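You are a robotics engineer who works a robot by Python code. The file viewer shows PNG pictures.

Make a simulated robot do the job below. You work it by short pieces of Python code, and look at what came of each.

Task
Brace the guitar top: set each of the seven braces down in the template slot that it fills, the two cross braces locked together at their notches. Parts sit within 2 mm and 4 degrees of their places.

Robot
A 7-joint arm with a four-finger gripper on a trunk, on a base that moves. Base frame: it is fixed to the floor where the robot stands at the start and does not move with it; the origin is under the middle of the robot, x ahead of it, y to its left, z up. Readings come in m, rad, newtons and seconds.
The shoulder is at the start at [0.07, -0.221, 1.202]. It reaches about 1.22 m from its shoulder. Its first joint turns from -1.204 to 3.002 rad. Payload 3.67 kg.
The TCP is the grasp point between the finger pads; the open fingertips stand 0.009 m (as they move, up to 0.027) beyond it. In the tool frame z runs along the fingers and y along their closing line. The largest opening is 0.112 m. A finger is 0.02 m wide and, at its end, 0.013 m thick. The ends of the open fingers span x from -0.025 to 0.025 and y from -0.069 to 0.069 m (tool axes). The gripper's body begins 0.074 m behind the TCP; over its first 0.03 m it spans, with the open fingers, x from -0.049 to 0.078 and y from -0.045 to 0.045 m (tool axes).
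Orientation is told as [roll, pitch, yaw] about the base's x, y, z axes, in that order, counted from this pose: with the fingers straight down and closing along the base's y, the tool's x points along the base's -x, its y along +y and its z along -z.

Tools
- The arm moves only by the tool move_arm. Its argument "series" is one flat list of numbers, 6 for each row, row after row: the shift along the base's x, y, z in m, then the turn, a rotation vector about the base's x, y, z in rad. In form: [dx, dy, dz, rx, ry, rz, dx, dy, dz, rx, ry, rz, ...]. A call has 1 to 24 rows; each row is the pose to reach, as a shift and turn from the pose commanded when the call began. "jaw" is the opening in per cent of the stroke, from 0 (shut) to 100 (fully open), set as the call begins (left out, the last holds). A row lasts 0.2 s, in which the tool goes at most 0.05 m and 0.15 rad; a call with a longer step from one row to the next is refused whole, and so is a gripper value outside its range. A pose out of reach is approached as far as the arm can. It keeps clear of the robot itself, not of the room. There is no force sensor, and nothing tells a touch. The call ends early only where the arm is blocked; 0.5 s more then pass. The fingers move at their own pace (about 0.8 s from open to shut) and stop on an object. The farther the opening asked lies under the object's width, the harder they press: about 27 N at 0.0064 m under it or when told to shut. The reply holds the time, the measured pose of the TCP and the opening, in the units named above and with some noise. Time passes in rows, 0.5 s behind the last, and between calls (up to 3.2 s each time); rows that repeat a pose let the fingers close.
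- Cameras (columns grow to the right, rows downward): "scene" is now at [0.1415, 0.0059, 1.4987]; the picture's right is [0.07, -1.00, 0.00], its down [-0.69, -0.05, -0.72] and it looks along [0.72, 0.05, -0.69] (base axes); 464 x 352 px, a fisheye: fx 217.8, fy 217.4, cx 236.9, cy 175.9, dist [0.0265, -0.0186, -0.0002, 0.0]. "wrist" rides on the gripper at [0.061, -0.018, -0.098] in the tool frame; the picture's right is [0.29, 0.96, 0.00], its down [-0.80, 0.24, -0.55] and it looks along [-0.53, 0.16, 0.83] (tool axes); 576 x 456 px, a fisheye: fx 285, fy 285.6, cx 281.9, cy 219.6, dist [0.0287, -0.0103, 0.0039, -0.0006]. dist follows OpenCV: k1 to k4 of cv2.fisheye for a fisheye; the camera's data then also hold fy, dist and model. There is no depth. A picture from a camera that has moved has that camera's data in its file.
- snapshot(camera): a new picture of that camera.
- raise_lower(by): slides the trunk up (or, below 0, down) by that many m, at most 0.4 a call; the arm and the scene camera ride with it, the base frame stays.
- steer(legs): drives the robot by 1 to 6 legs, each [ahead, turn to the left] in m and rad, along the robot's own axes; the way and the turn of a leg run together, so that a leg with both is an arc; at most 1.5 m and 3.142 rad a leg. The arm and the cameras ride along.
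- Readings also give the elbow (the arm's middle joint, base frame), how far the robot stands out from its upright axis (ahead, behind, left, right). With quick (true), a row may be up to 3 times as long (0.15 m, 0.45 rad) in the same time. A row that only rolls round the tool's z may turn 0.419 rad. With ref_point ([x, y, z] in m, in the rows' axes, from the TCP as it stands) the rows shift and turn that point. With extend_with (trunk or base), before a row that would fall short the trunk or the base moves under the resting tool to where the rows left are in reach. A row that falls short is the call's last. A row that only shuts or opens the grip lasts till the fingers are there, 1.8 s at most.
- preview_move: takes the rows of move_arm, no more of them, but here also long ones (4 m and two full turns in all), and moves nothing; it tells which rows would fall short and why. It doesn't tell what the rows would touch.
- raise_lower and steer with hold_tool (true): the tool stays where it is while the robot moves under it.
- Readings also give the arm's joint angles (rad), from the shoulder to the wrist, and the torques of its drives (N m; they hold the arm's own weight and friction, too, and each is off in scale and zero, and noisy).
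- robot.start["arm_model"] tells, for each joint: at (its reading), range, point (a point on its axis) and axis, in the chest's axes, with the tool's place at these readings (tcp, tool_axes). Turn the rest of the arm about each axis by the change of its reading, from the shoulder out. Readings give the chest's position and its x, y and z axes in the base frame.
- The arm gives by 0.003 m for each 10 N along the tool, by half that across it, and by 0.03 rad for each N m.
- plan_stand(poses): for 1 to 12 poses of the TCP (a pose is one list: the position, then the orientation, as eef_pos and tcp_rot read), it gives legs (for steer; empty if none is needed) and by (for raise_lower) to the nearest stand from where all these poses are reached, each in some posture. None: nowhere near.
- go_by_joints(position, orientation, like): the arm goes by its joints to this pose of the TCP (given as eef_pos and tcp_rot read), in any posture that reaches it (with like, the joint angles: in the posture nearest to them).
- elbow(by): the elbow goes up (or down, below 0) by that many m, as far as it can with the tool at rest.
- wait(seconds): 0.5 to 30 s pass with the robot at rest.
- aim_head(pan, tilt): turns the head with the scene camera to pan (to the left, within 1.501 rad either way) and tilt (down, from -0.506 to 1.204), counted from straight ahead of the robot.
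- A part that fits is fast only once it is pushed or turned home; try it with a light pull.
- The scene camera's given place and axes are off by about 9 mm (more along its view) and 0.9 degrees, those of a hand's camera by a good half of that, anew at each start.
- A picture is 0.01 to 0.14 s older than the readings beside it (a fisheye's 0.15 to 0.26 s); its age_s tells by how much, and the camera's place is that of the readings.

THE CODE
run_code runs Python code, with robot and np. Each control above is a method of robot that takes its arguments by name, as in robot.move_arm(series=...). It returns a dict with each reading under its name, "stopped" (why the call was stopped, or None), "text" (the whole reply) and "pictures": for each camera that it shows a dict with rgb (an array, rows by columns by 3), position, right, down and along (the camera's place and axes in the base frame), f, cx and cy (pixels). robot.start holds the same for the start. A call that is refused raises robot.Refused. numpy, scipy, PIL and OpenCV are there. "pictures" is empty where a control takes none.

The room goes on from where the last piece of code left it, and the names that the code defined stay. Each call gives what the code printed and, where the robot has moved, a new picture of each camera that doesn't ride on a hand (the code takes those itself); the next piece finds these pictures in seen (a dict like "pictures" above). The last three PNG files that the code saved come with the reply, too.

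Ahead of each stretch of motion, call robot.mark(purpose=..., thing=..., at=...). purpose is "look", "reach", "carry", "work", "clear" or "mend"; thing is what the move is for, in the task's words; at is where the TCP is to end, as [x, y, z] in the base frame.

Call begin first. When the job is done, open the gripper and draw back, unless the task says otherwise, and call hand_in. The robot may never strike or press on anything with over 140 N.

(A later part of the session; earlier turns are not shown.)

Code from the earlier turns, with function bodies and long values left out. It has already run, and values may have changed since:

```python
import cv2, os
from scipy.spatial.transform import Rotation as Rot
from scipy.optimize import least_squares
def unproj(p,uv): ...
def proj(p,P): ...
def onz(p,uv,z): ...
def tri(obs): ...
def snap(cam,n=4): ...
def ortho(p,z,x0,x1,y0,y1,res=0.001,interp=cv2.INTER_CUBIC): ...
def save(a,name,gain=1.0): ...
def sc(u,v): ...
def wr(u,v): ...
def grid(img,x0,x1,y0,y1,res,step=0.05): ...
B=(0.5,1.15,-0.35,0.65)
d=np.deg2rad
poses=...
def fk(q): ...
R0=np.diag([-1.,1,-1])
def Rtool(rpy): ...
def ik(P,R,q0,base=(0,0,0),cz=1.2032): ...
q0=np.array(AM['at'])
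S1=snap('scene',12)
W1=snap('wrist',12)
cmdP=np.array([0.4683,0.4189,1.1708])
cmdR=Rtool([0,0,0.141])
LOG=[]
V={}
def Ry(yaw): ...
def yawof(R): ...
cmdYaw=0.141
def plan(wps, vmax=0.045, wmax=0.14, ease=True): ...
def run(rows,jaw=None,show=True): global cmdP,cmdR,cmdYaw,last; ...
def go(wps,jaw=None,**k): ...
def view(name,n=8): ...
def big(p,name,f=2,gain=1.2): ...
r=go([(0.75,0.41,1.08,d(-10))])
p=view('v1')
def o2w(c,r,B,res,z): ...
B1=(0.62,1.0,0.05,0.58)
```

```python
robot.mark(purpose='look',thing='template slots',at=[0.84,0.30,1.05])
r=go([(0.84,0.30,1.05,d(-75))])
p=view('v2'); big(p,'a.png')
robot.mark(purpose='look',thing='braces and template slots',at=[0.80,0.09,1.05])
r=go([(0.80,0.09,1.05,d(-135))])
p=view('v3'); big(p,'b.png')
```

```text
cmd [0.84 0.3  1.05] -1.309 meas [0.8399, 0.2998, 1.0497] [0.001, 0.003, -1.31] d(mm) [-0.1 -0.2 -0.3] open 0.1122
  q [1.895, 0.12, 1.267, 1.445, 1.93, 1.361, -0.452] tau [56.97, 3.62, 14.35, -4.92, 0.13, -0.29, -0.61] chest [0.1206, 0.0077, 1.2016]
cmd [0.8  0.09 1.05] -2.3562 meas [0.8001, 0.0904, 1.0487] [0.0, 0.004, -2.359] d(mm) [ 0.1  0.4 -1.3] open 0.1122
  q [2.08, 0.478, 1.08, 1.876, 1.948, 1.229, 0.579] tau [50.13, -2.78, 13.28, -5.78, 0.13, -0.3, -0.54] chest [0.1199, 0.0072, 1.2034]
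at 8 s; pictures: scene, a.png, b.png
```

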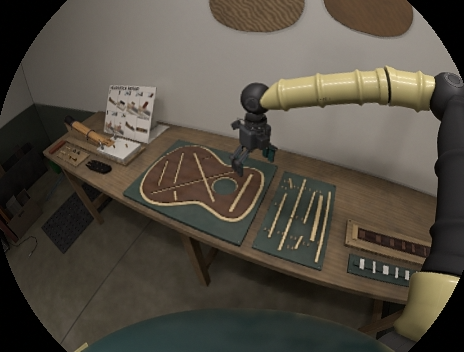

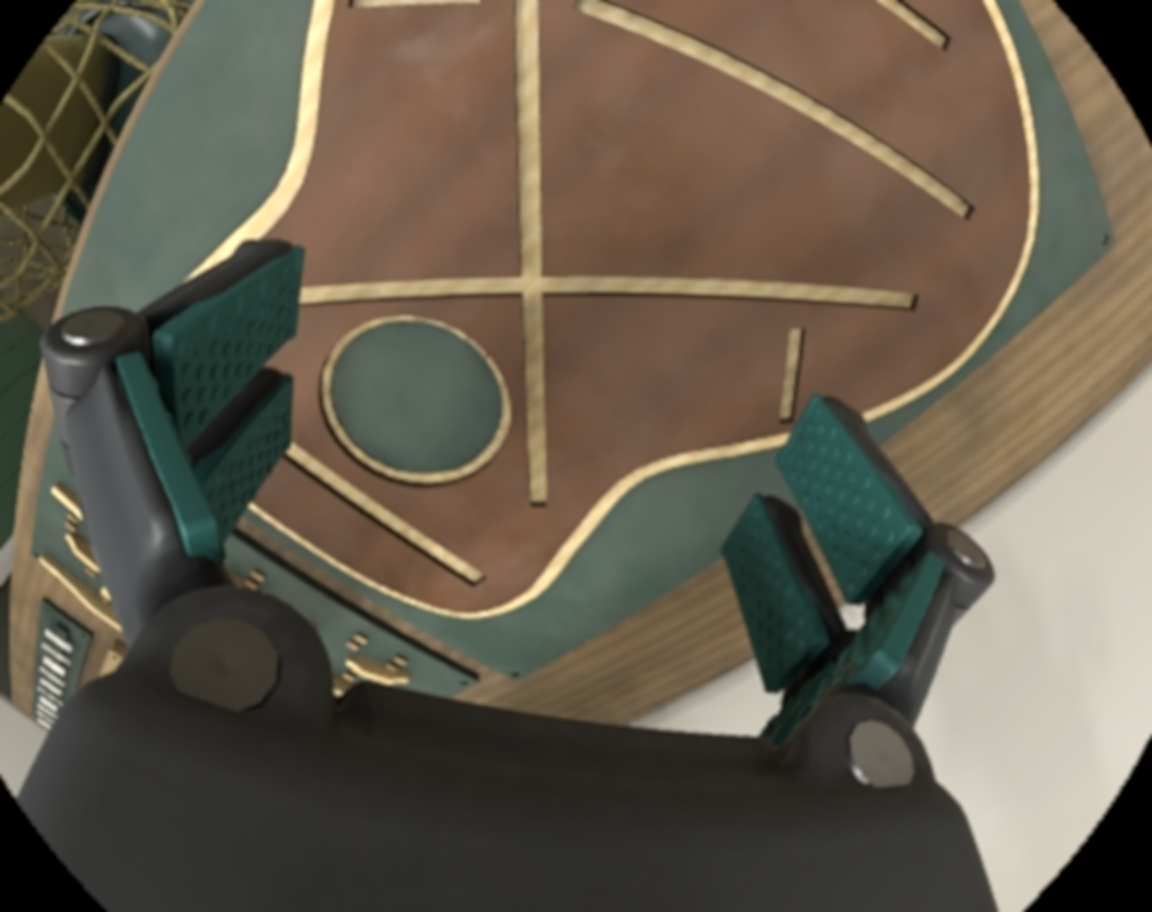

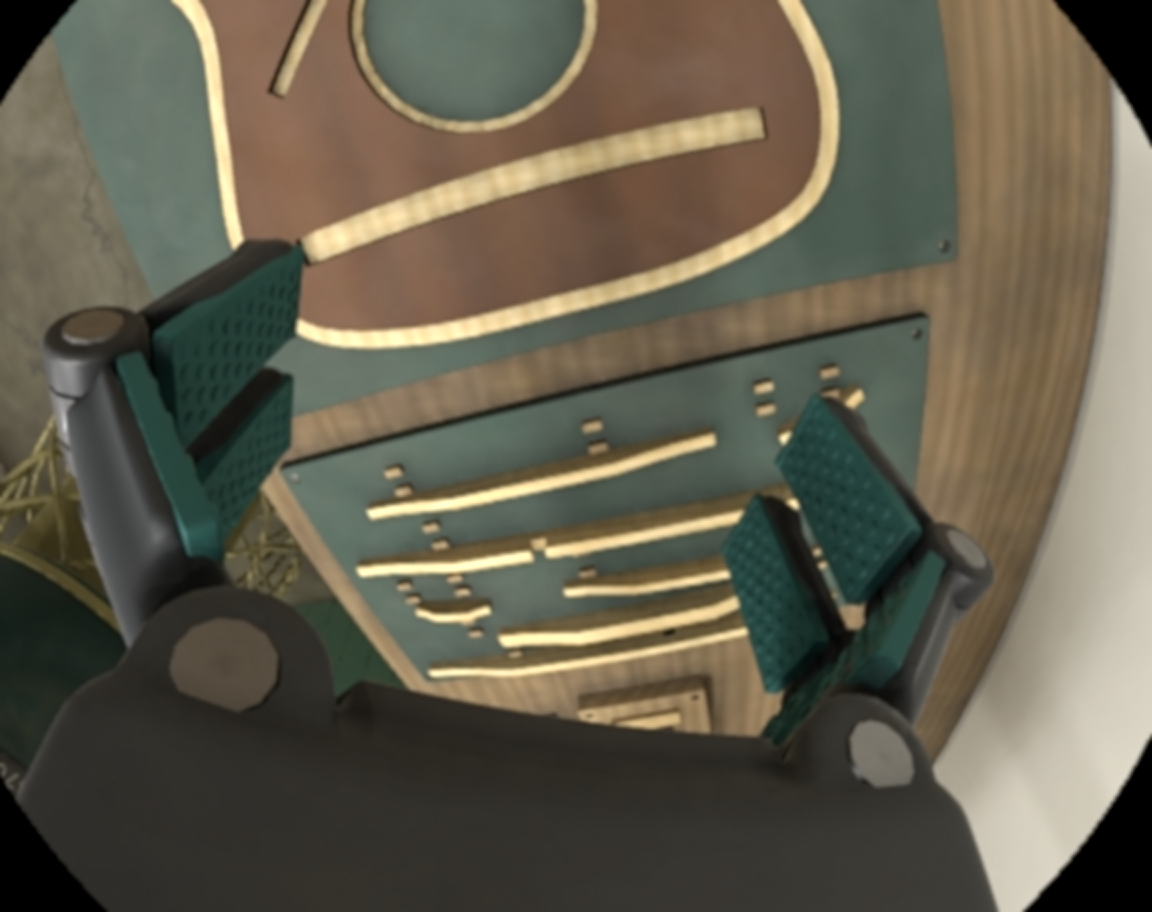

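```python
robot.mark(purpose='reach',thing='cross brace with the notch up',at=[0.80,-0.07,1.04])
r=go([(0.80,-0.07,1.04,d(-190))])
p=view('v4'); big(p,'a.png')
save(cv2.resize(V['v3']['rgb'][160:350,160:460],None,fx=5,fy=5,interpolation=cv2.INTER_CUBIC),'b.png',1.1)
```

```text
cmd [ 0.8  -0.07  1.04] -3.3161 meas [0.7998, -0.0696, 1.0406] [-0.006, 0.001, 2.971] d(mm) [-0.2  0.4  0.6] open 0.1122
  q [2.229, 0.726, 0.869, 2.018, 1.93, 1.178, 1.36] tau [44.89, -10.92, 12.23, -4.5, 0.07, -0.31, -0.64] chest [0.121, 0.0082, 1.2008]
at 11 s; pictures: scene, a.png, b.png
```

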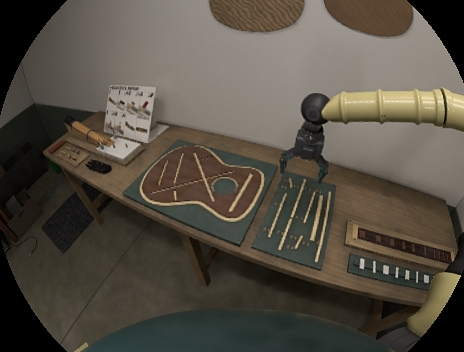

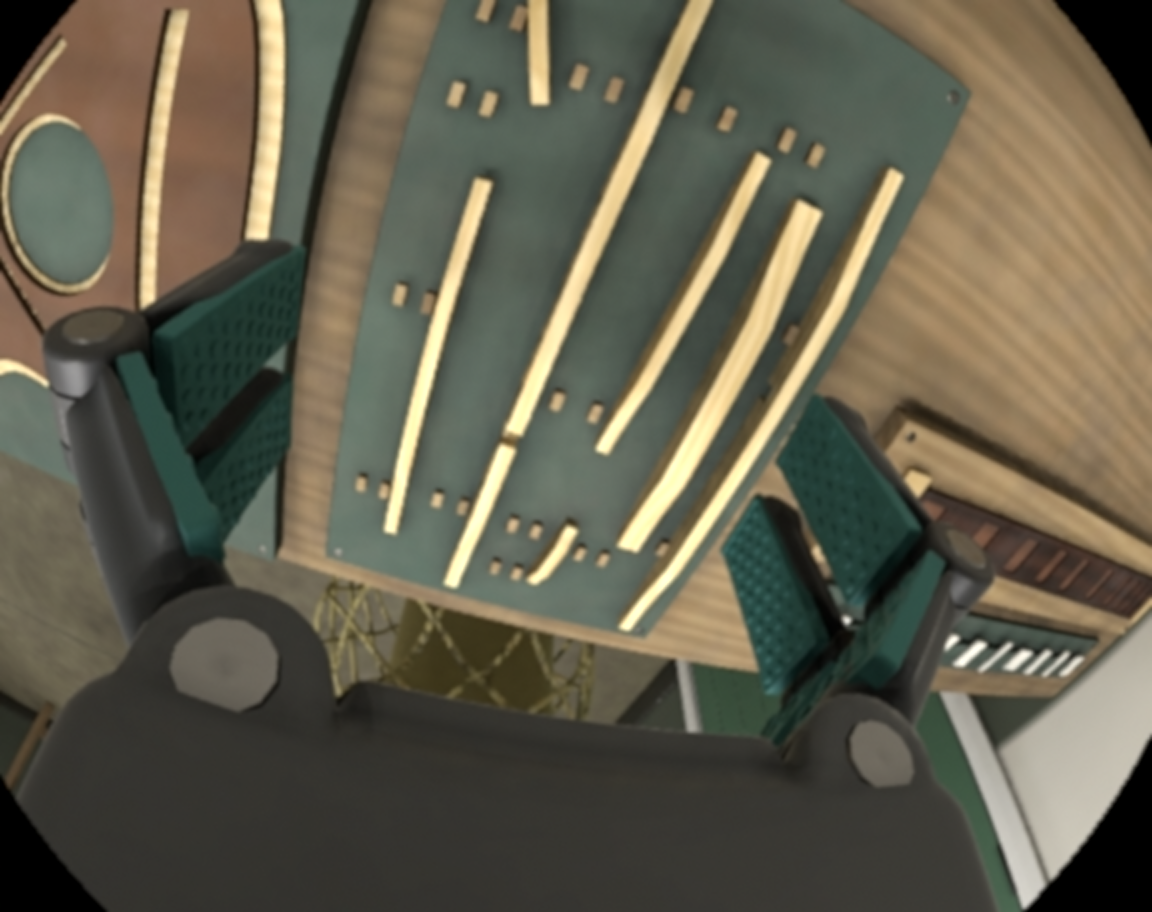

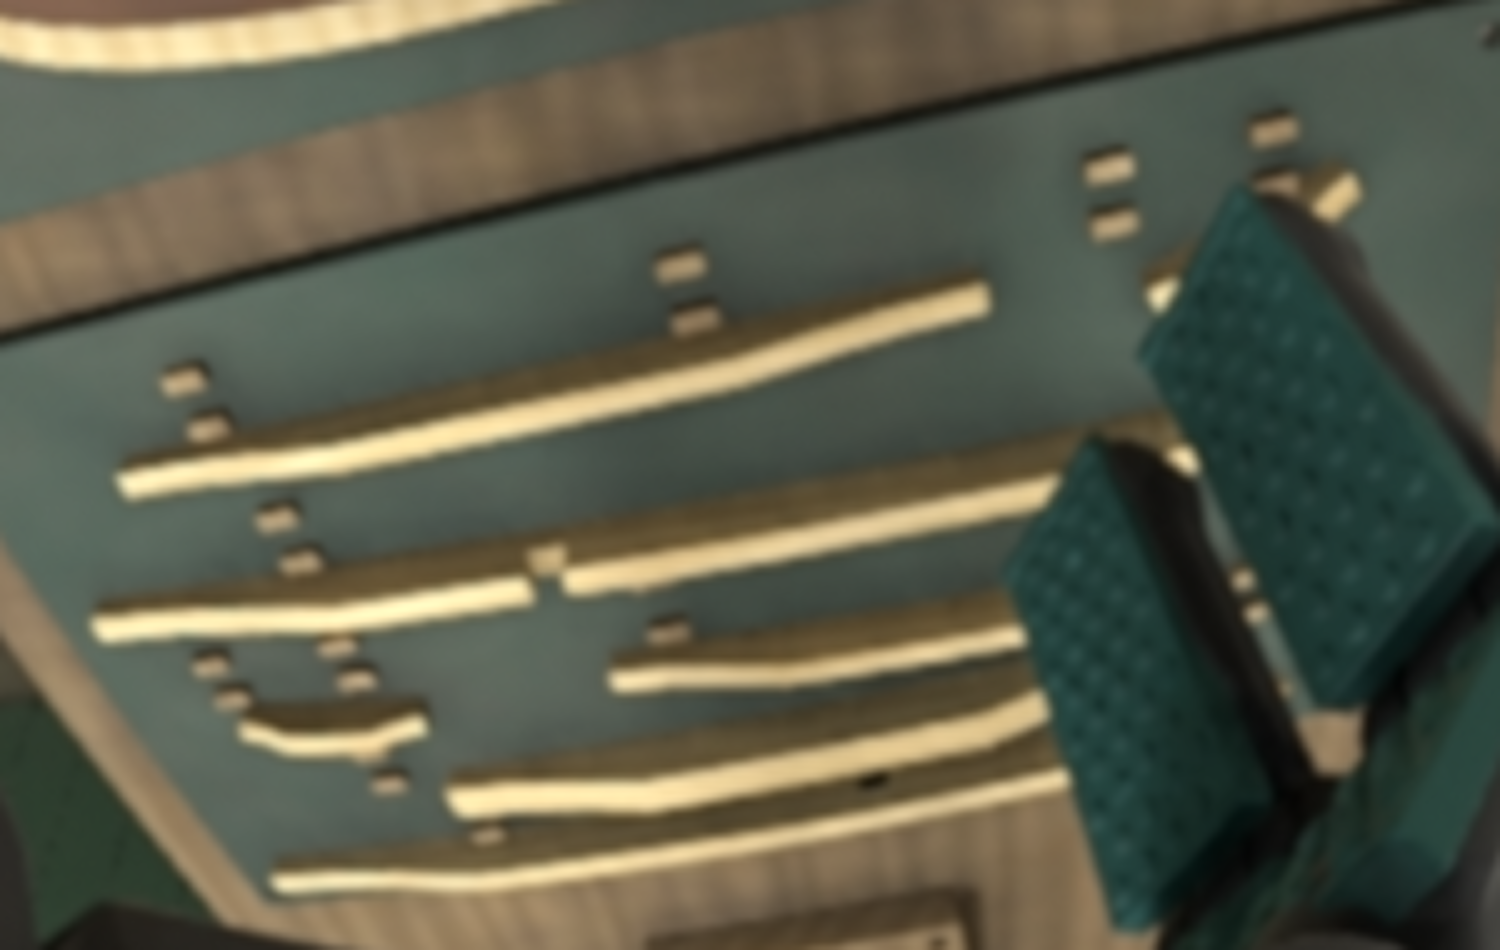

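```python
for n,p in V.items():
    R=Rtool(p['r']['tcp_rot']); P=np.array(p['r']['eef_pos'])
    M=np.stack([p['right'],p['down'],p['along']],1)
    print(n,np.round(R.T@(p['position']-P),4),np.round((R.T@M).T.ravel(),4))
OB={'v1':{'C':(315,379),'X2l':(685,205),'X1n':(196,196),'X1f':(476,590),'T1n':(519,318),'T1f':(553,590),'T2n':(644,290),'T2f':(642,530),'F1o':(448,151),'F1i':(489,247),'F2i':(407,544),'F2o':(356,563),'TRn':(101,147),'sNL':(902,223),'sFL':(619,668)},
'v2':{'C':(532,286),'X2u':(539,502),'X1f':(913,301),'T1n':(583,5),'T1f':(968,211),'T2f':(946,42),'F2i':(797,329),'F2o':(786,419),'TRf':(480,579),'sFL':(1106,239),'sFR':(515,674),'mFL':(464,682),'p1':(360,640),'p2':(352,652),'p3':(399,661)},
'v3':{'X1n':(277,94),'TRn':(304,252),'TRf':(762,123),'sFR':(944,245),'mFL':(918,334),'mNL':(295,477),'p1':(764,387),'p2':(765,410),'p3':(829,372),'p4':(592,427),'p5':(394,472),'p6':(431,527),'p7':(404,587),'p8':(413,600),'p9':(455,580),'p10':(463,592),'p11':(587,573),'p12':(476,633)},
'v4':{'X2u':(63,42),'TRf':(178,11),'mNL':(338,551),'p1':(456,94),'p2':(488,103),'p3':(485,9),'p4':(400,294),'p5':(361,483),'p6':(437,499),'p7':(495,567),'p8':(516,573),'p9':(513,525),'p10':(536,530),'p11':(595,413),'p12':(603,559)}}
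p=V['v1']; R=Rtool(p['r']['tcp_rot'])
Ms=[];ts=[]
for n,p in V.items():
    R=Rtool(p['r']['tcp_rot']); P=np.array(p['r']['eef_pos'])
    Ms.append(R.T@np.stack([p['right'],p['down'],p['along']],1)); ts.append(R.T@(p['position']-P))
M0=Rot.from_matrix(np.array(Ms)).mean().as_matrix(); t0=np.mean(ts,0)
def toolpose(p):
    M=np.stack([p['right'],p['down'],p['along']],1); R=Rot.from_matrix(M@M0.T).as_matrix()
    return p['position']-R@t0,R
def camof(p,he,dv=np.zeros(6)):
    P,R=toolpose(p); R=Rot.from_rotvec(dv[3:]).as_matrix()@R; P=P+dv[:3]
    M=R@Rot.from_rotvec(he[3:]).as_matrix()@M0
    q=dict(p); q['position']=P+R@(t0+he[:3]); q['right'],q['down'],q['along']=M.T; q['P']=P;q['R']=R
    return q
names=sorted({k for o in OB.values() for k in o if sum(k in oo for oo in OB.values())>1})
X0=np.array([tri([(V[v],wr(*OB[v][k])) for v in OB if k in OB[v]])[0] for k in names])
vs=list(OB)
def res(x):
    he=x[:6];dv=x[6:6+6*len(vs)].reshape(-1,6);X=x[6+6*len(vs):].reshape(-1,3);o=[]
    for i,v in enumerate(vs):
        c=camof(V[v],he,dv[i]); ks=[k for k in OB[v] if k in names]
        o.append((proj(c,X[[names.index(k) for k in ks]])-np.array([wr(*OB[v][k]) for k in ks])).ravel()/0.4)
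    o+= [he[:3]/0.004,he[3:]/0.007,(dv[:,:3]/0.0003).ravel(),(dv[:,3:]/0.001).ravel()]
    return np.concatenate(o)
s=least_squares(res,np.r_[np.zeros(6+6*len(vs)),X0.ravel()],loss='soft_l1',x_scale=0.001)
HE=s.x[:6];print('he',np.round(HE*1000,2),'cost',s.cost,len(s.fun))
C=np.linalg.inv(s.jac.T@s.jac);print('sd',np.round(np.sqrt(np.diag(C))[:6]*1000,2))
print(np.round(s.x[6:30].reshape(-1,6)*1000,2))
PT=dict(zip(names,s.x[30:].reshape(-1,3)))
for k in names: print(k,np.round(PT[k],4))
```

```text
v1 [ 0.061  -0.019  -0.0997] [ 2.883e-01  9.575e-01  8.000e-04 -7.963e-01  2.403e-01 -5.552e-01
 -5.318e-01  1.595e-01  8.317e-01]
v2 [ 0.0617 -0.0186 -0.1001] [ 0.287   0.9579  0.001  -0.7968  0.2393 -0.5547 -0.5316  0.1584  0.8321]
v3 [ 0.0605 -0.0183 -0.1004] [ 0.2872  0.9579  0.001  -0.7965  0.2393 -0.5554 -0.5322  0.1587  0.8317]
v4 [ 0.0601 -0.0187 -0.1001] [ 0.2873  0.9579 -0.0046 -0.7986  0.2368 -0.5533 -0.5288  0.1626  0.833 ]
he [ 4.34  4.48 -0.04 -6.55 -3.76 -2.2 ] cost 22.73879481797711 146
sd [0.92 1.48 4.   3.98 2.55 4.66]
[[-0.02  0.05  0.2   0.1  -0.21 -0.19]
 [-0.02 -0.13 -0.32 -0.11  0.1   1.65]
 [ 0.09  0.11 -0.02  0.19 -0.14  0.17]
 [-0.05 -0.03  0.07 -0.09  0.06 -1.36]]
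C [0.8413 0.283  0.904 ]
F2i [0.9539 0.3361 0.9139]
F2o [0.9919 0.2932 0.9028]
T1f [0.9932 0.4389 0.9068]
T1n [0.7953 0.3984 0.8994]
T2f [0.9287 0.4905 0.9062]
TRf [0.9073 0.1019 0.9057]
TRn [0.7026 0.1492 0.903 ]
X1f [0.9998 0.3842 0.9082]
X1n [0.7351 0.2162 0.9024]
X2u [0.9065 0.1772 0.9044]
mFL [ 0.9597 -0.0387  0.8912]
mNL [0.596  0.0471 0.8904]
p1 [ 0.8643 -0.0246  0.897 ]
p10 [ 0.6389 -0.0795  0.8969]
p11 [ 0.7212 -0.1015  0.8969]
p12 [ 0.62   -0.1221  0.8969]
p2 [ 0.8613 -0.038   0.8985]
p3 [ 0.9006 -0.0328  0.897 ]
p4 [ 0.7738 -0.0038  0.8967]
p5 [0.6606 0.0227 0.8963]
p6 [ 0.6549 -0.0216  0.8964]
p7 [ 0.605  -0.057   0.8974]
p8 [ 0.6023 -0.0703  0.8981]
p9 [ 0.6422 -0.0659  0.8982]
sFL [1.0952 0.5068 0.9014]
sFR [0.9817 0.0106 0.9006]
at 11 s; pictures: none, as the robot has not moved
```

```python
from scipy.special import ndtr
q=robot.snapshot(camera='wrist'); print(q['text'],q['taken']); q=q['pictures']['wrist']; print(q['position'],V['v4']['position'],q['right'],V['v4']['right'])
# gripper mask (open fingers), 2x coords
def mk(polys):
    m=np.zeros((912,1152),np.uint8)
    for pl in polys: cv2.fillPoly(m,[np.array(pl,np.int32)],1)
    m=cv2.dilate(m,np.ones((15,15),np.uint8))
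    return m[::2,::2]>0
MOPEN=mk([[(40,330),(60,310),(140,305),(245,238),(305,243),(300,335),(280,365),(296,378),(295,450),(228,555),(235,585),(290,595),(330,650),(338,695),(360,680),(760,735),(765,690),(720,550),(755,493),(790,495),(775,460),(815,392),(850,398),(930,520),(970,525),(998,570),(930,690),(925,740),(1010,912),(0,912),(0,800),(120,640),(55,430)]])
vv,uu=np.mgrid[0:456,0:576]
ident=dict(V['v1']); ident.update(right=np.array([1.,0,0]),down=np.array([0,1.,0]),along=np.array([0,0,1.]))
DC=unproj(ident,np.stack([uu.ravel(),vv.ravel()],1)).reshape(456,576,3)
DCu=np.gradient(DC,axis=1);DCv=np.gradient(DC,axis=0)
EDGE=(np.hypot(uu-281.9,vv-219.6)>305)|(uu<2)|(vv<2)|(uu>573)|(vv>453)
def rect(a,b,W):
    a=np.array(a[:2]);b=np.array(b[:2]);c=(a+b)/2;e=b-a
    return np.array([c[0],c[1],np.arctan2(e[1],e[0]),np.linalg.norm(e),W])
c1=camof(V['v1'],HE)
def e1(k): return onz(c1,wr(*OB['v1'][k]),0.905)[0]
SL={'XA':rect(e1('X2l'),PT['X2u'],0.008),'XB':rect(PT['X1n'],PT['X1f'],0.008),'T1':rect(e1('T1n'),PT['T1f'],0.007),'T2':rect(e1('T2n'),PT['T2f'],0.007),
    'F1':rect(e1('F1o'),e1('F1i'),0.007),'F2':rect(e1('F2i'),e1('F2o'),0.007),'TR':rect(PT['TRn'],PT['TRf'],0.013)}
def loc(c,idx,z,sl):
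    M=np.stack([c['right'],c['down'],c['along']],0)
    D=DC[idx]@M; Du=DCu[idx]@M; Dv=DCv[idx]@M
    e=np.array([np.cos(sl[2]),np.sin(sl[2]),0]);n=np.array([-e[1],e[0],0])
    h=z-c['position'][2]; o=c['position']-[sl[0],sl[1],0]
    out=[]
    for ax in (e,n):
        k=(D@ax)/D[:,2]
        gu=h*((Du@ax)-k*Du[:,2])/D[:,2]; gv=h*((Dv@ax)-k*Dv[:,2])/D[:,2]
        out+=[o@ax+h*k,k,np.hypot(gu,gv)]
    return out # s,ks,gs,t,kt,gt
def band(x,lo,hi,sg): return np.maximum(ndtr((hi-x)/sg)-ndtr((lo-x)/sg),0)
def slotcov(c,idx,zt,h,sl,psf):
    s,ks,gs,t,kt,gt=loc(c,idx,zt,sl);L=sl[3]/2;W=sl[4]/2
    op=0;fl=0
    for w,sg in ((1+psf[2],psf[0]),(-psf[2],psf[1])):
        op=op+w*band(s,-L,L,sg*gs)*band(t,-W,W,sg*gt)
        fl=fl+w*band(s,np.maximum(-L,-L+h*ks),np.minimum(L,L+h*ks),sg*gs)*band(t,np.maximum(-W,-W+h*kt),np.minimum(W,W+h*kt),sg*gt)
    return op,fl
def lum(p): return p['rgb']@np.array([0.3,0.59,0.11])
ALL=(vv.ravel(),uu.ravel())
def slotsel(c,mask,zt,SL,keys=None,mpx=4.5):
    L={k:loc(c,ALL,zt,SL[k]) for k in SL}; near={}
    M=np.stack([c['right'],c['down'],c['along']],0); dz=(DC[ALL]@M)[:,2]
    for k,(s,ks,gs,t,kt,gt) in L.items():
        near[k]=(np.abs(s)<SL[k][3]/2+np.minimum(mpx*gs,0.005))&(np.abs(t)<SL[k][4]/2+np.minimum(mpx*gt,0.006))&(dz<-0.3)
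    out={}
    for k in (keys or SL):
        m=near[k]&~mask.ravel()&~EDGE.ravel()
        for j in SL:
            if j!=k: m&=~near[j]
        if m.sum()<60: continue
        s=L[k][0][m]; n=max(1,int(round(SL[k][3]/0.03))); seg=np.clip(((s/SL[k][3]+.5)*n).astype(int),0,n-1)
        cnt=np.bincount(seg,minlength=n); ok=cnt[seg]>50
        if ok.sum()<60: continue
        out[k]=((ALL[0][m][ok],ALL[1][m][ok]),seg[ok])
    return out
def segfit(A,y,seg,lam=1e-3):
    n=seg.max()+1;m=A.shape[1]
    G=np.zeros((n,m,m));b=np.zeros((n,m))
    for i in range(m):
        b[:,i]=np.bincount(seg,A[:,i]*y,n)
        for j in range(i,m): G[:,i,j]=G[:,j,i]=np.bincount(seg,A[:,i]*A[:,j],n)
    co=np.linalg.solve(G+lam*np.eye(m),b[...,None])[...,0]
    return (A*co[seg]).sum(1)-y
def slotres(c,Y,sel,zt,h,sl,psf,kw):
    idx,seg=sel; op,fl=slotcov(c,idx,zt,h,sl,psf)
    return segfit(np.stack([1-op+kw*(op-fl),fl],1),Y[idx],seg)
for n in V: V[n]['Y']=lum(V[n]); V[n]['mask']=MOPEN
SK=list(SL); ZT=0.907;HS=0.004;PSF=np.array([0.9,1.8,0.3]);KW=0.5
DV={v:s.x[6:30].reshape(-1,6)[i] for i,v in enumerate(vs)}
import time
def fit_all(vs,it=2,wpix=12.):
    global HE,ZT,HS,PSF,KW,sol
    for rep in range(it):
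        sel={v:slotsel(camof(V[v],HE,DV[v]),V[v]['mask'],ZT,SL) for v in vs}
        def un(x): return x[:6],x[6],x[7],x[8:11]*100,x[11]*100,x[12:47].reshape(7,5),x[47:47+6*len(vs)].reshape(-1,6),x[47+6*len(vs):].reshape(-1,3)
        def f(x):
            he,zt,h,psf,kw,sl,dv,X=un(x);o=[]
            for i,v in enumerate(vs):
                c=camof(V[v],he,dv[i])
                for k in sel[v]: o.append(slotres(c,V[v]['Y'],sel[v][k],zt,h,sl[SK.index(k)],psf,kw)/wpix)
                if v in OB:
                    ks=[k for k in OB[v] if k in pn]
                    if ks: o.append((proj(c,X[[pn.index(k) for k in ks]])-np.array([wr(*OB[v][k]) for k in ks])).ravel()/0.5)
            o+=[he[:3]/0.004,he[3:]/0.007,(dv[:,:3]/0.0003).ravel(),(dv[:,3:]/0.001).ravel(),(psf-[0.9,1.8,0.3])/0.5]
            return np.concatenate(o)
        pn=[k for k in names if k[0] in 'psm']
        x0=np.r_[HE,ZT,HS,PSF/100,KW/100,np.ravel([SL[k] for k in SK]),np.ravel([DV[v] for v in vs]),np.ravel([PT[k] for k in pn])]
        sol=least_squares(f,x0,x_scale=0.001,max_nfev=12,diff_step=None)
        HE,ZT,HS,PSF,KW,sl,dv,X=un(sol.x)
        for i,k in enumerate(SK): SL[k]=sl[i]
        for i,v in enumerate(vs): DV[v]=dv[i]
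        for i,k in enumerate(pn): PT[k]=X[i]
        print('rms',np.sqrt(np.mean(sol.fun**2))*wpix,len(sol.fun))
    C=np.linalg.pinv(sol.jac.T@sol.jac);sd=np.sqrt(np.diag(C))
    print('HE',np.round(HE*1000,2),'sd',np.round(sd[:8]*1000,2),'ZT',ZT,'HS',HS,PSF,KW)
    for k in SK: print(k,np.round(SL[k][:2],4),round(np.rad2deg(SL[k][2]),2),np.round(SL[k][3:]*1000,2))
    for v in vs: print(v,np.round(DV[v]*1000,2))
t=time.time(); fit_all(vs); print(time.time()-t)
```

```text
taken 
[ 0.862  -0.062   1.1409] [ 0.862  -0.062   1.1409] [ 1.205e-01 -9.928e-01 -9.000e-04] [ 1.205e-01 -9.928e-01 -9.000e-04]
rms 5.660748086019021 38068
rms 5.574971355630792 40219
HE [ 1.88  3.32 -0.3  -0.55  4.36 -9.84] sd [0.5  0.53 4.   0.85 0.68 2.25 4.02 0.07] ZT 0.9082705772944571 HS 0.004430417277891033 [ 1.01241425  2.90427716 -0.15938611] 0.1751264570789435
XA [0.8142 0.322 ] -57.64 [341.49   8.67]
XB [0.8665 0.3004] 32.47 [313.91   8.79]
T1 [0.8911 0.417 ] 11.89 [204.3    7.87]
T2 [0.8464 0.4731] 11.11 [161.76   7.93]
F1 [0.7344 0.3676] 27.45 [50.09  7.85]
F2 [0.9703 0.314 ] -53.02 [52.94  7.72]
TR [0.8048 0.1272] -12.55 [207.14  13.57]
v1 [-0.14  0.35  0.42  1.46  2.27 -1.98]
v2 [ 0.   -0.79 -0.48  0.71 -0.96  2.34]
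v3 [ 0.21  0.65 -0.03  0.26  1.15  2.21]
v4 [-0.07 -0.21  0.1   1.55  2.   -2.39]
140.42452454566956
at 11 s; pictures: none, as the robot has not moved
```

```python
def resimg(v):
    c=camof(V[v],HE,DV[v]); sel=slotsel(c,V[v]['mask'],ZT,SL); im=np.stack([V[v]['Y']*0.5]*3,-1)
    for k in sel:
        e=slotres(c,V[v]['Y'],sel[k],ZT,HS,SL[k],PSF,KW); im[sel[k][0]]=128+6*e[:,None]
    return im
save(cv2.resize(np.vstack([np.hstack([resimg('v1')[:350],resimg('v2')[:350]]),np.hstack([resimg('v3')[:200],resimg('v4')[:200]])]),None,fx=1.4,fy=1.4,interpolation=cv2.INTER_CUBIC),'a.png')
B2=(0.53,0.97,-0.25,0.08)
save(np.hstack([grid(ortho(camof(V[v],HE,DV[v]),0.905,*B2,res=0.00045)*1.1,*B2,0.00045) for v in ('v4','v3')]),'b.png')
for k in names:
    if k[0] in 'psm': print(k,np.round(PT[k],4))
```

```text
mFL [ 0.9588 -0.0347  0.8904]
mNL [0.5958 0.0476 0.8905]
p1 [ 0.8637 -0.0217  0.8965]
p10 [ 0.6394 -0.0783  0.896 ]
p11 [ 0.7212 -0.0998  0.8955]
p12 [ 0.6209 -0.1209  0.8956]
p2 [ 0.8608 -0.0351  0.8988]
p3 [ 0.9001 -0.0297  0.8961]
p4 [ 0.773  -0.0016  0.8963]
p5 [0.6602 0.0238 0.8963]
p6 [ 0.6549 -0.0204  0.8959]
p7 [ 0.6056 -0.0561  0.8967]
p8 [ 0.603  -0.0694  0.8973]
p9 [ 0.6426 -0.0647  0.8974]
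sFL [1.0913 0.507  0.9001]
sFR [0.9802 0.0146 0.9001]
at 11 s; pictures: a.png, b.png
```

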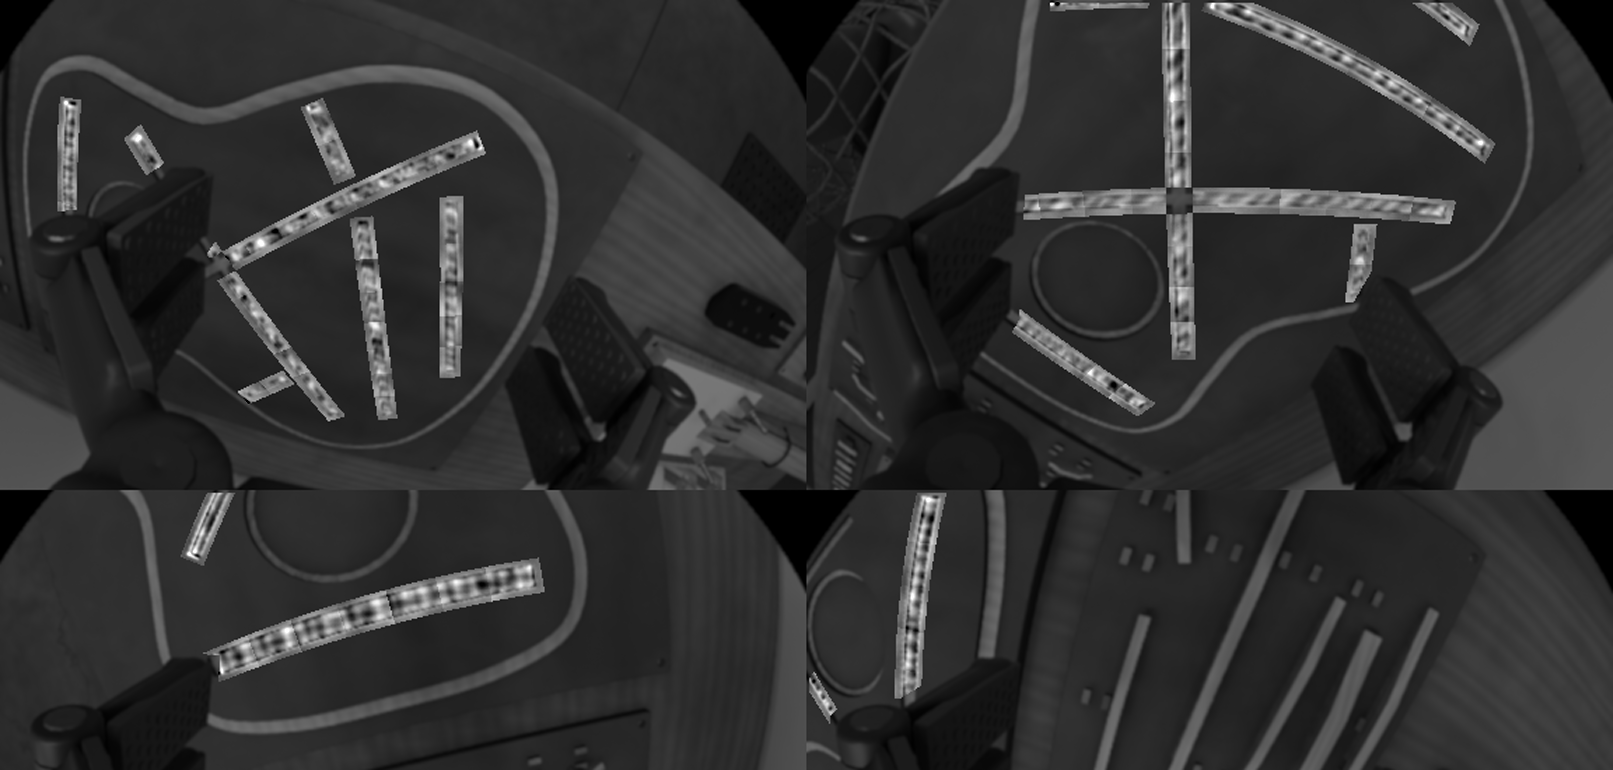

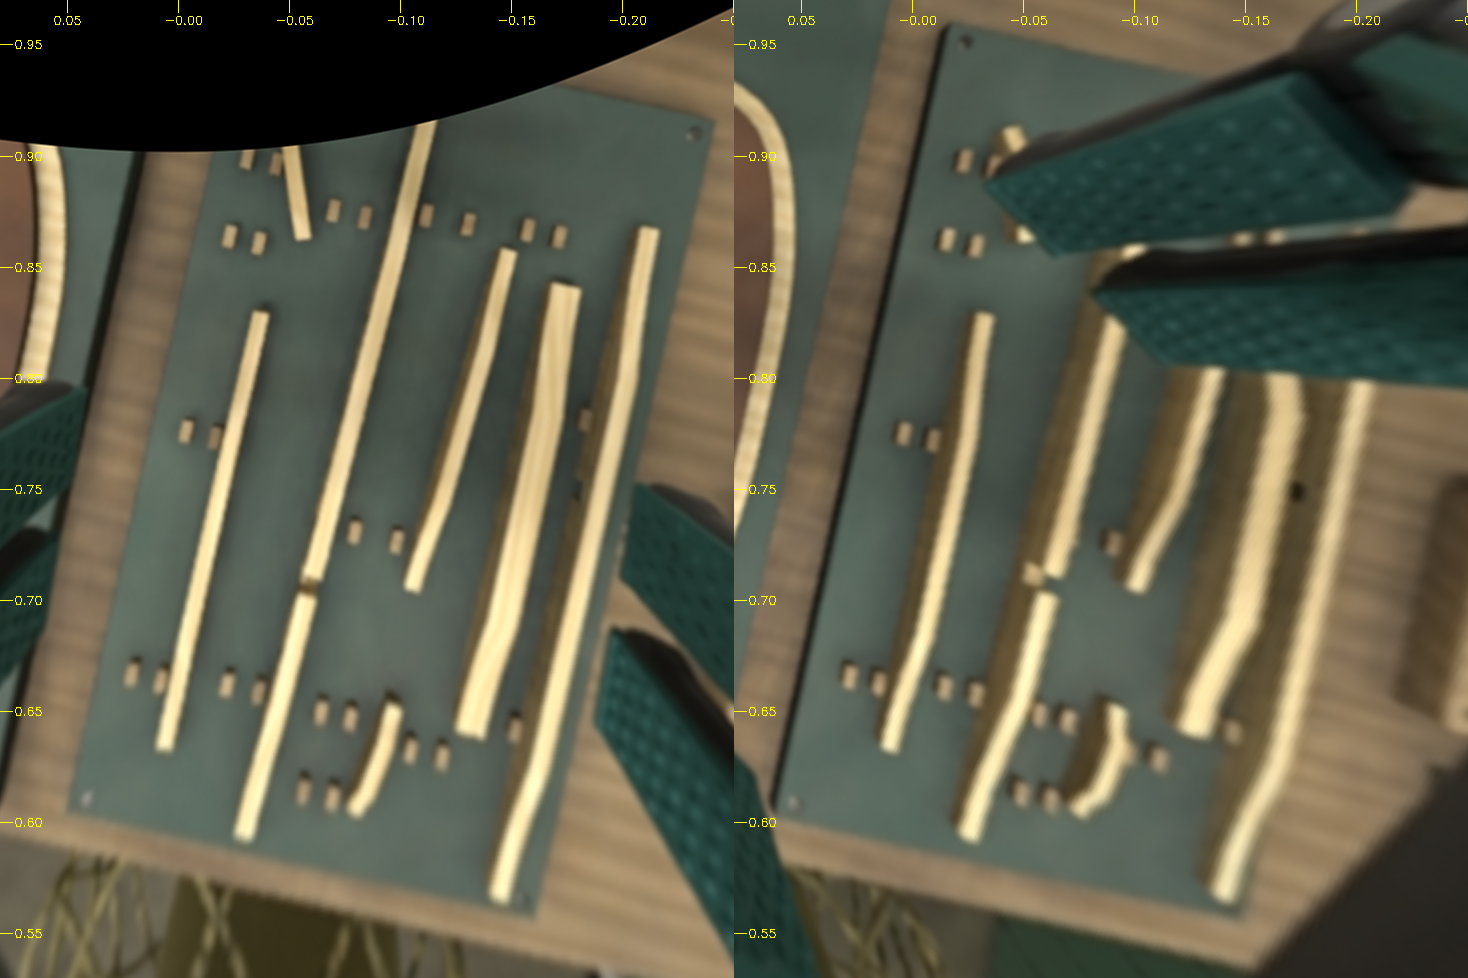

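```python
ZM=0.8905
def o2(c,r_): return (0.97-r_*0.00045,0.08-c*0.00045)
def br(a,b,W,H,He,tp): return np.r_[rect(o2(*a),o2(*b),W),H,He,tp]
BR={'T1':br((165,750),(261,312),.0065,.018,.010,.05),'XA':br((243,840),(432,95),.0075,.022,.012,.06),'T2':br((410,590),(503,250),.0065,.018,.010,.05),
'Fn':br((355,815),(393,706),.0065,.016,.008,.013),'TR':br((467,735),(560,288),.0125,.022,.012,.05),'XB':br((494,898),(643,230),.0075,.022,.012,.06),'Ff':br((303,238),(285,128),.0065,.016,.008,.013)}
def brcov(c,idx,z0,b,psf):
    s0,ks,gs,t0_,kt,gt=loc(c,idx,z0,b);L=b[3]/2;W=b[4]/2;H,He,tp=b[5:8]
    # height at which the ray meets the top surface
    m=(H-He)/tp
    h=np.full_like(s0,H)
    for sg in (1,-1):
        den=1+sg*m*ks
        hh=(He+m*(L-sg*s0))/np.maximum(den,0.05)
        h=np.minimum(h,hh)
    h=np.maximum(h,He*0.7)
    tt=t0_+h*kt; sc_=(c['position'][2]-z0-h)/(c['position'][2]-z0)
    top=0;al=0
    for w,sg in ((1+psf[2],psf[0]),(-psf[2],psf[1])):
        top=top+w*band(s0,-L-He*ks,L-He*ks,sg*gs*sc_)*band(tt,-W,W,sg*gt*sc_)
        # side face: ray crosses the side plane between height 0 and h
        tside=np.where(kt<0,-W,W); hs=np.clip((tside-t0_)/np.where(np.abs(kt)<1e-3,1e-3,kt),0,h)
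        lo=np.where(kt<0,-W,-W+h*kt*0); 
        sb=band(s0+hs*ks,-L,L,sg*gs)
        sd=np.where(kt<0,ndtr((t0_+W)/(sg*gt))-ndtr((tt+W)/(sg*gt*sc_)),ndtr((W-t0_)/(sg*gt))-ndtr((W-tt)/(sg*gt*sc_)))
        al=al+w*sb*sd
    return top,al,(s0,ks,gs,t0_,kt,gt,tt,h)
def brsel(c,mask,z0,BR,keys=None,mpx=3.5,notch={}):
    M=np.stack([c['right'],c['down'],c['along']],0); dz=(DC[ALL]@M)[:,2]; near={};S={};core={}
    for k,b in BR.items():
        top,al,(s0,ks,gs,t0_,kt,gt,tt,h)=brcov(c,ALL,z0,b,[1,2,0])
        S[k]=s0+h*ks
        def reg(mp): return (np.abs(s0+b[6]*ks)<b[3]/2+mp*gs)&(np.minimum(tt,t0_)<b[4]/2+mp*gt)&(np.maximum(tt,t0_)>-b[4]/2-mp*gt)&(dz<-0.3)
        near[k]=reg(mpx);core[k]=reg(2.5)
    out={}
    for k in (keys or BR):
        m=near[k]&~mask.ravel()&~EDGE.ravel()
        for j in BR:
            if j!=k: m&=~core[j]
        if k in notch: m&=np.abs(S[k]-notch[k])>0.016
        if m.sum()<60: continue
        s=S[k][m]; n=max(3,int(round(BR[k][3]/0.025))); seg=np.clip(((s/BR[k][3]+.5)*n).astype(int),0,n-1)
        cnt=np.bincount(seg,minlength=n); ok=cnt[seg]>40
        if ok.sum()<60: continue
        out[k]=((ALL[0][m][ok],ALL[1][m][ok]),seg[ok])
    return out
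def brres(c,p,sel,z0,b,psf):
    idx,seg=sel; top,sd,_=brcov(c,idx,z0,b,psf)
    A=np.stack([1-top-sd,top,sd],1)
    rgb=p['rgb'][idx]
    Y=rgb[:,0]; Cc=rgb[:,0]-rgb[:,2]
    Ay=np.stack([1-top,top],1)
    return np.r_[segfit(A,Y,seg,0.02)*0.6,segfit(A,Cc,seg,0.02)]
NOTCH={'XA':-0.05}
def fit_br(k,views,free=range(8),z0=None,it=2,pri=None):
    free=list(free); z0=z0 or ZM
    cs={v:camof(V[v],HE,DV[v]) for v in views}
    for rep in range(it):
        sel={v:brsel(cs[v],V[v]['mask'],z0,BR,[k],notch=NOTCH).get(k) for v in views}
        b0=BR[k].copy()
        def f(x):
            b=b0.copy();b[free]=x
            return np.concatenate([brres(cs[v],V[v],sel[v],z0,b,PSF)/10 for v in views if sel[v] is not None]+[(x-b0[free])/0.01])
        s=least_squares(f,b0[free],x_scale=0.001,loss='soft_l1',max_nfev=30); b0[free]=s.x; BR[k]=b0
    print(k,np.round(b0[:2],4),round(np.rad2deg(b0[2]),2),np.round(b0[3:]*1000,2),'rms',round(np.sqrt(np.mean(s.fun**2))*10,1))
for k in BR: fit_br(k,['v3','v4'],it=3)
def brpts(b,z0):
    L=b[3]/2;W=b[4]/2;H,He,tp=b[5:8];e=np.array([np.cos(b[2]),np.sin(b[2]),0]);n=np.array([-e[1],e[0],0]);o=np.array([b[0],b[1],z0]);out=[]
    for t in (-W,W):
        out.append([o+e*s+n*t+[0,0,h] for s,h in ((-L,0),(-L,He),(-L+tp,H),(L-tp,H),(L,He),(L,0),(-L,0))])
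    for s in (-L,L): out.append([o+e*s+n*t+[0,0,He] for t in (-W,W)])
    return out
def slpts(sl,z):
    L=sl[3]/2;W=sl[4]/2;e=np.array([np.cos(sl[2]),np.sin(sl[2]),0]);n=np.array([-e[1],e[0],0]);o=np.array([sl[0],sl[1],z])
    return [[o+e*s+n*t for s,t in ((-L,-W),(L,-W),(L,W),(-L,W),(-L,-W))]]
def draw(c,lines,f=3,crop=None,col=(255,0,0),gain=1.1,img=None):
    im=np.ascontiguousarray(np.clip(cv2.resize(c['rgb'],None,fx=f,fy=f,interpolation=cv2.INTER_CUBIC)*gain,0,255).astype(np.uint8)) if img is None else img
    for l in lines:
        l=np.array(l); P=np.concatenate([np.linspace(l[i],l[i+1],20) for i in range(len(l)-1)])
        uv=(proj(c,P)+.5)*f-.5
        cv2.polylines(im,[np.round(uv*16).astype(np.int32)],False,col,1,cv2.LINE_AA,4)
    if crop: im=im[crop[2]*f:crop[3]*f,crop[0]*f:crop[1]*f]
    return im
Ls=[l for k in BR for l in brpts(BR[k],ZM)]
save(draw(camof(V['v3'],HE,DV['v3']),Ls,5,(160,460,160,350)),'a.png')
save(draw(camof(V['v4'],HE,DV['v4']),Ls,4,(160,480,0,330)),'b.png')
```

```text
T1 [ 0.728  -0.0144] -12.6 [206.74   7.79  15.82   8.33  62.56] rms 5.6
XA [ 0.7569 -0.0719] -14.37 [353.19   8.57  17.5    7.83  78.99] rms 4.9
T2 [ 0.7788 -0.1287] -16.09 [164.23   7.5   14.38   7.11  50.01] rms 4.1
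Fn [ 0.6228 -0.0887] -21.83 [52.6   7.9  14.45  8.32 16.94] rms 8.0
TR [ 0.7364 -0.1557] -12.23 [214.18  13.8   15.31   5.84  64.11] rms 3.4
XB [ 0.7118 -0.1815] -12.74 [320.23   8.88  15.92   6.19  77.26] rms 5.6
Ff [ 0.8885 -0.0527] 7.71 [52.76  7.88 13.23  8.97 16.86] rms 5.6
at 11 s; pictures: a.png, b.png
```

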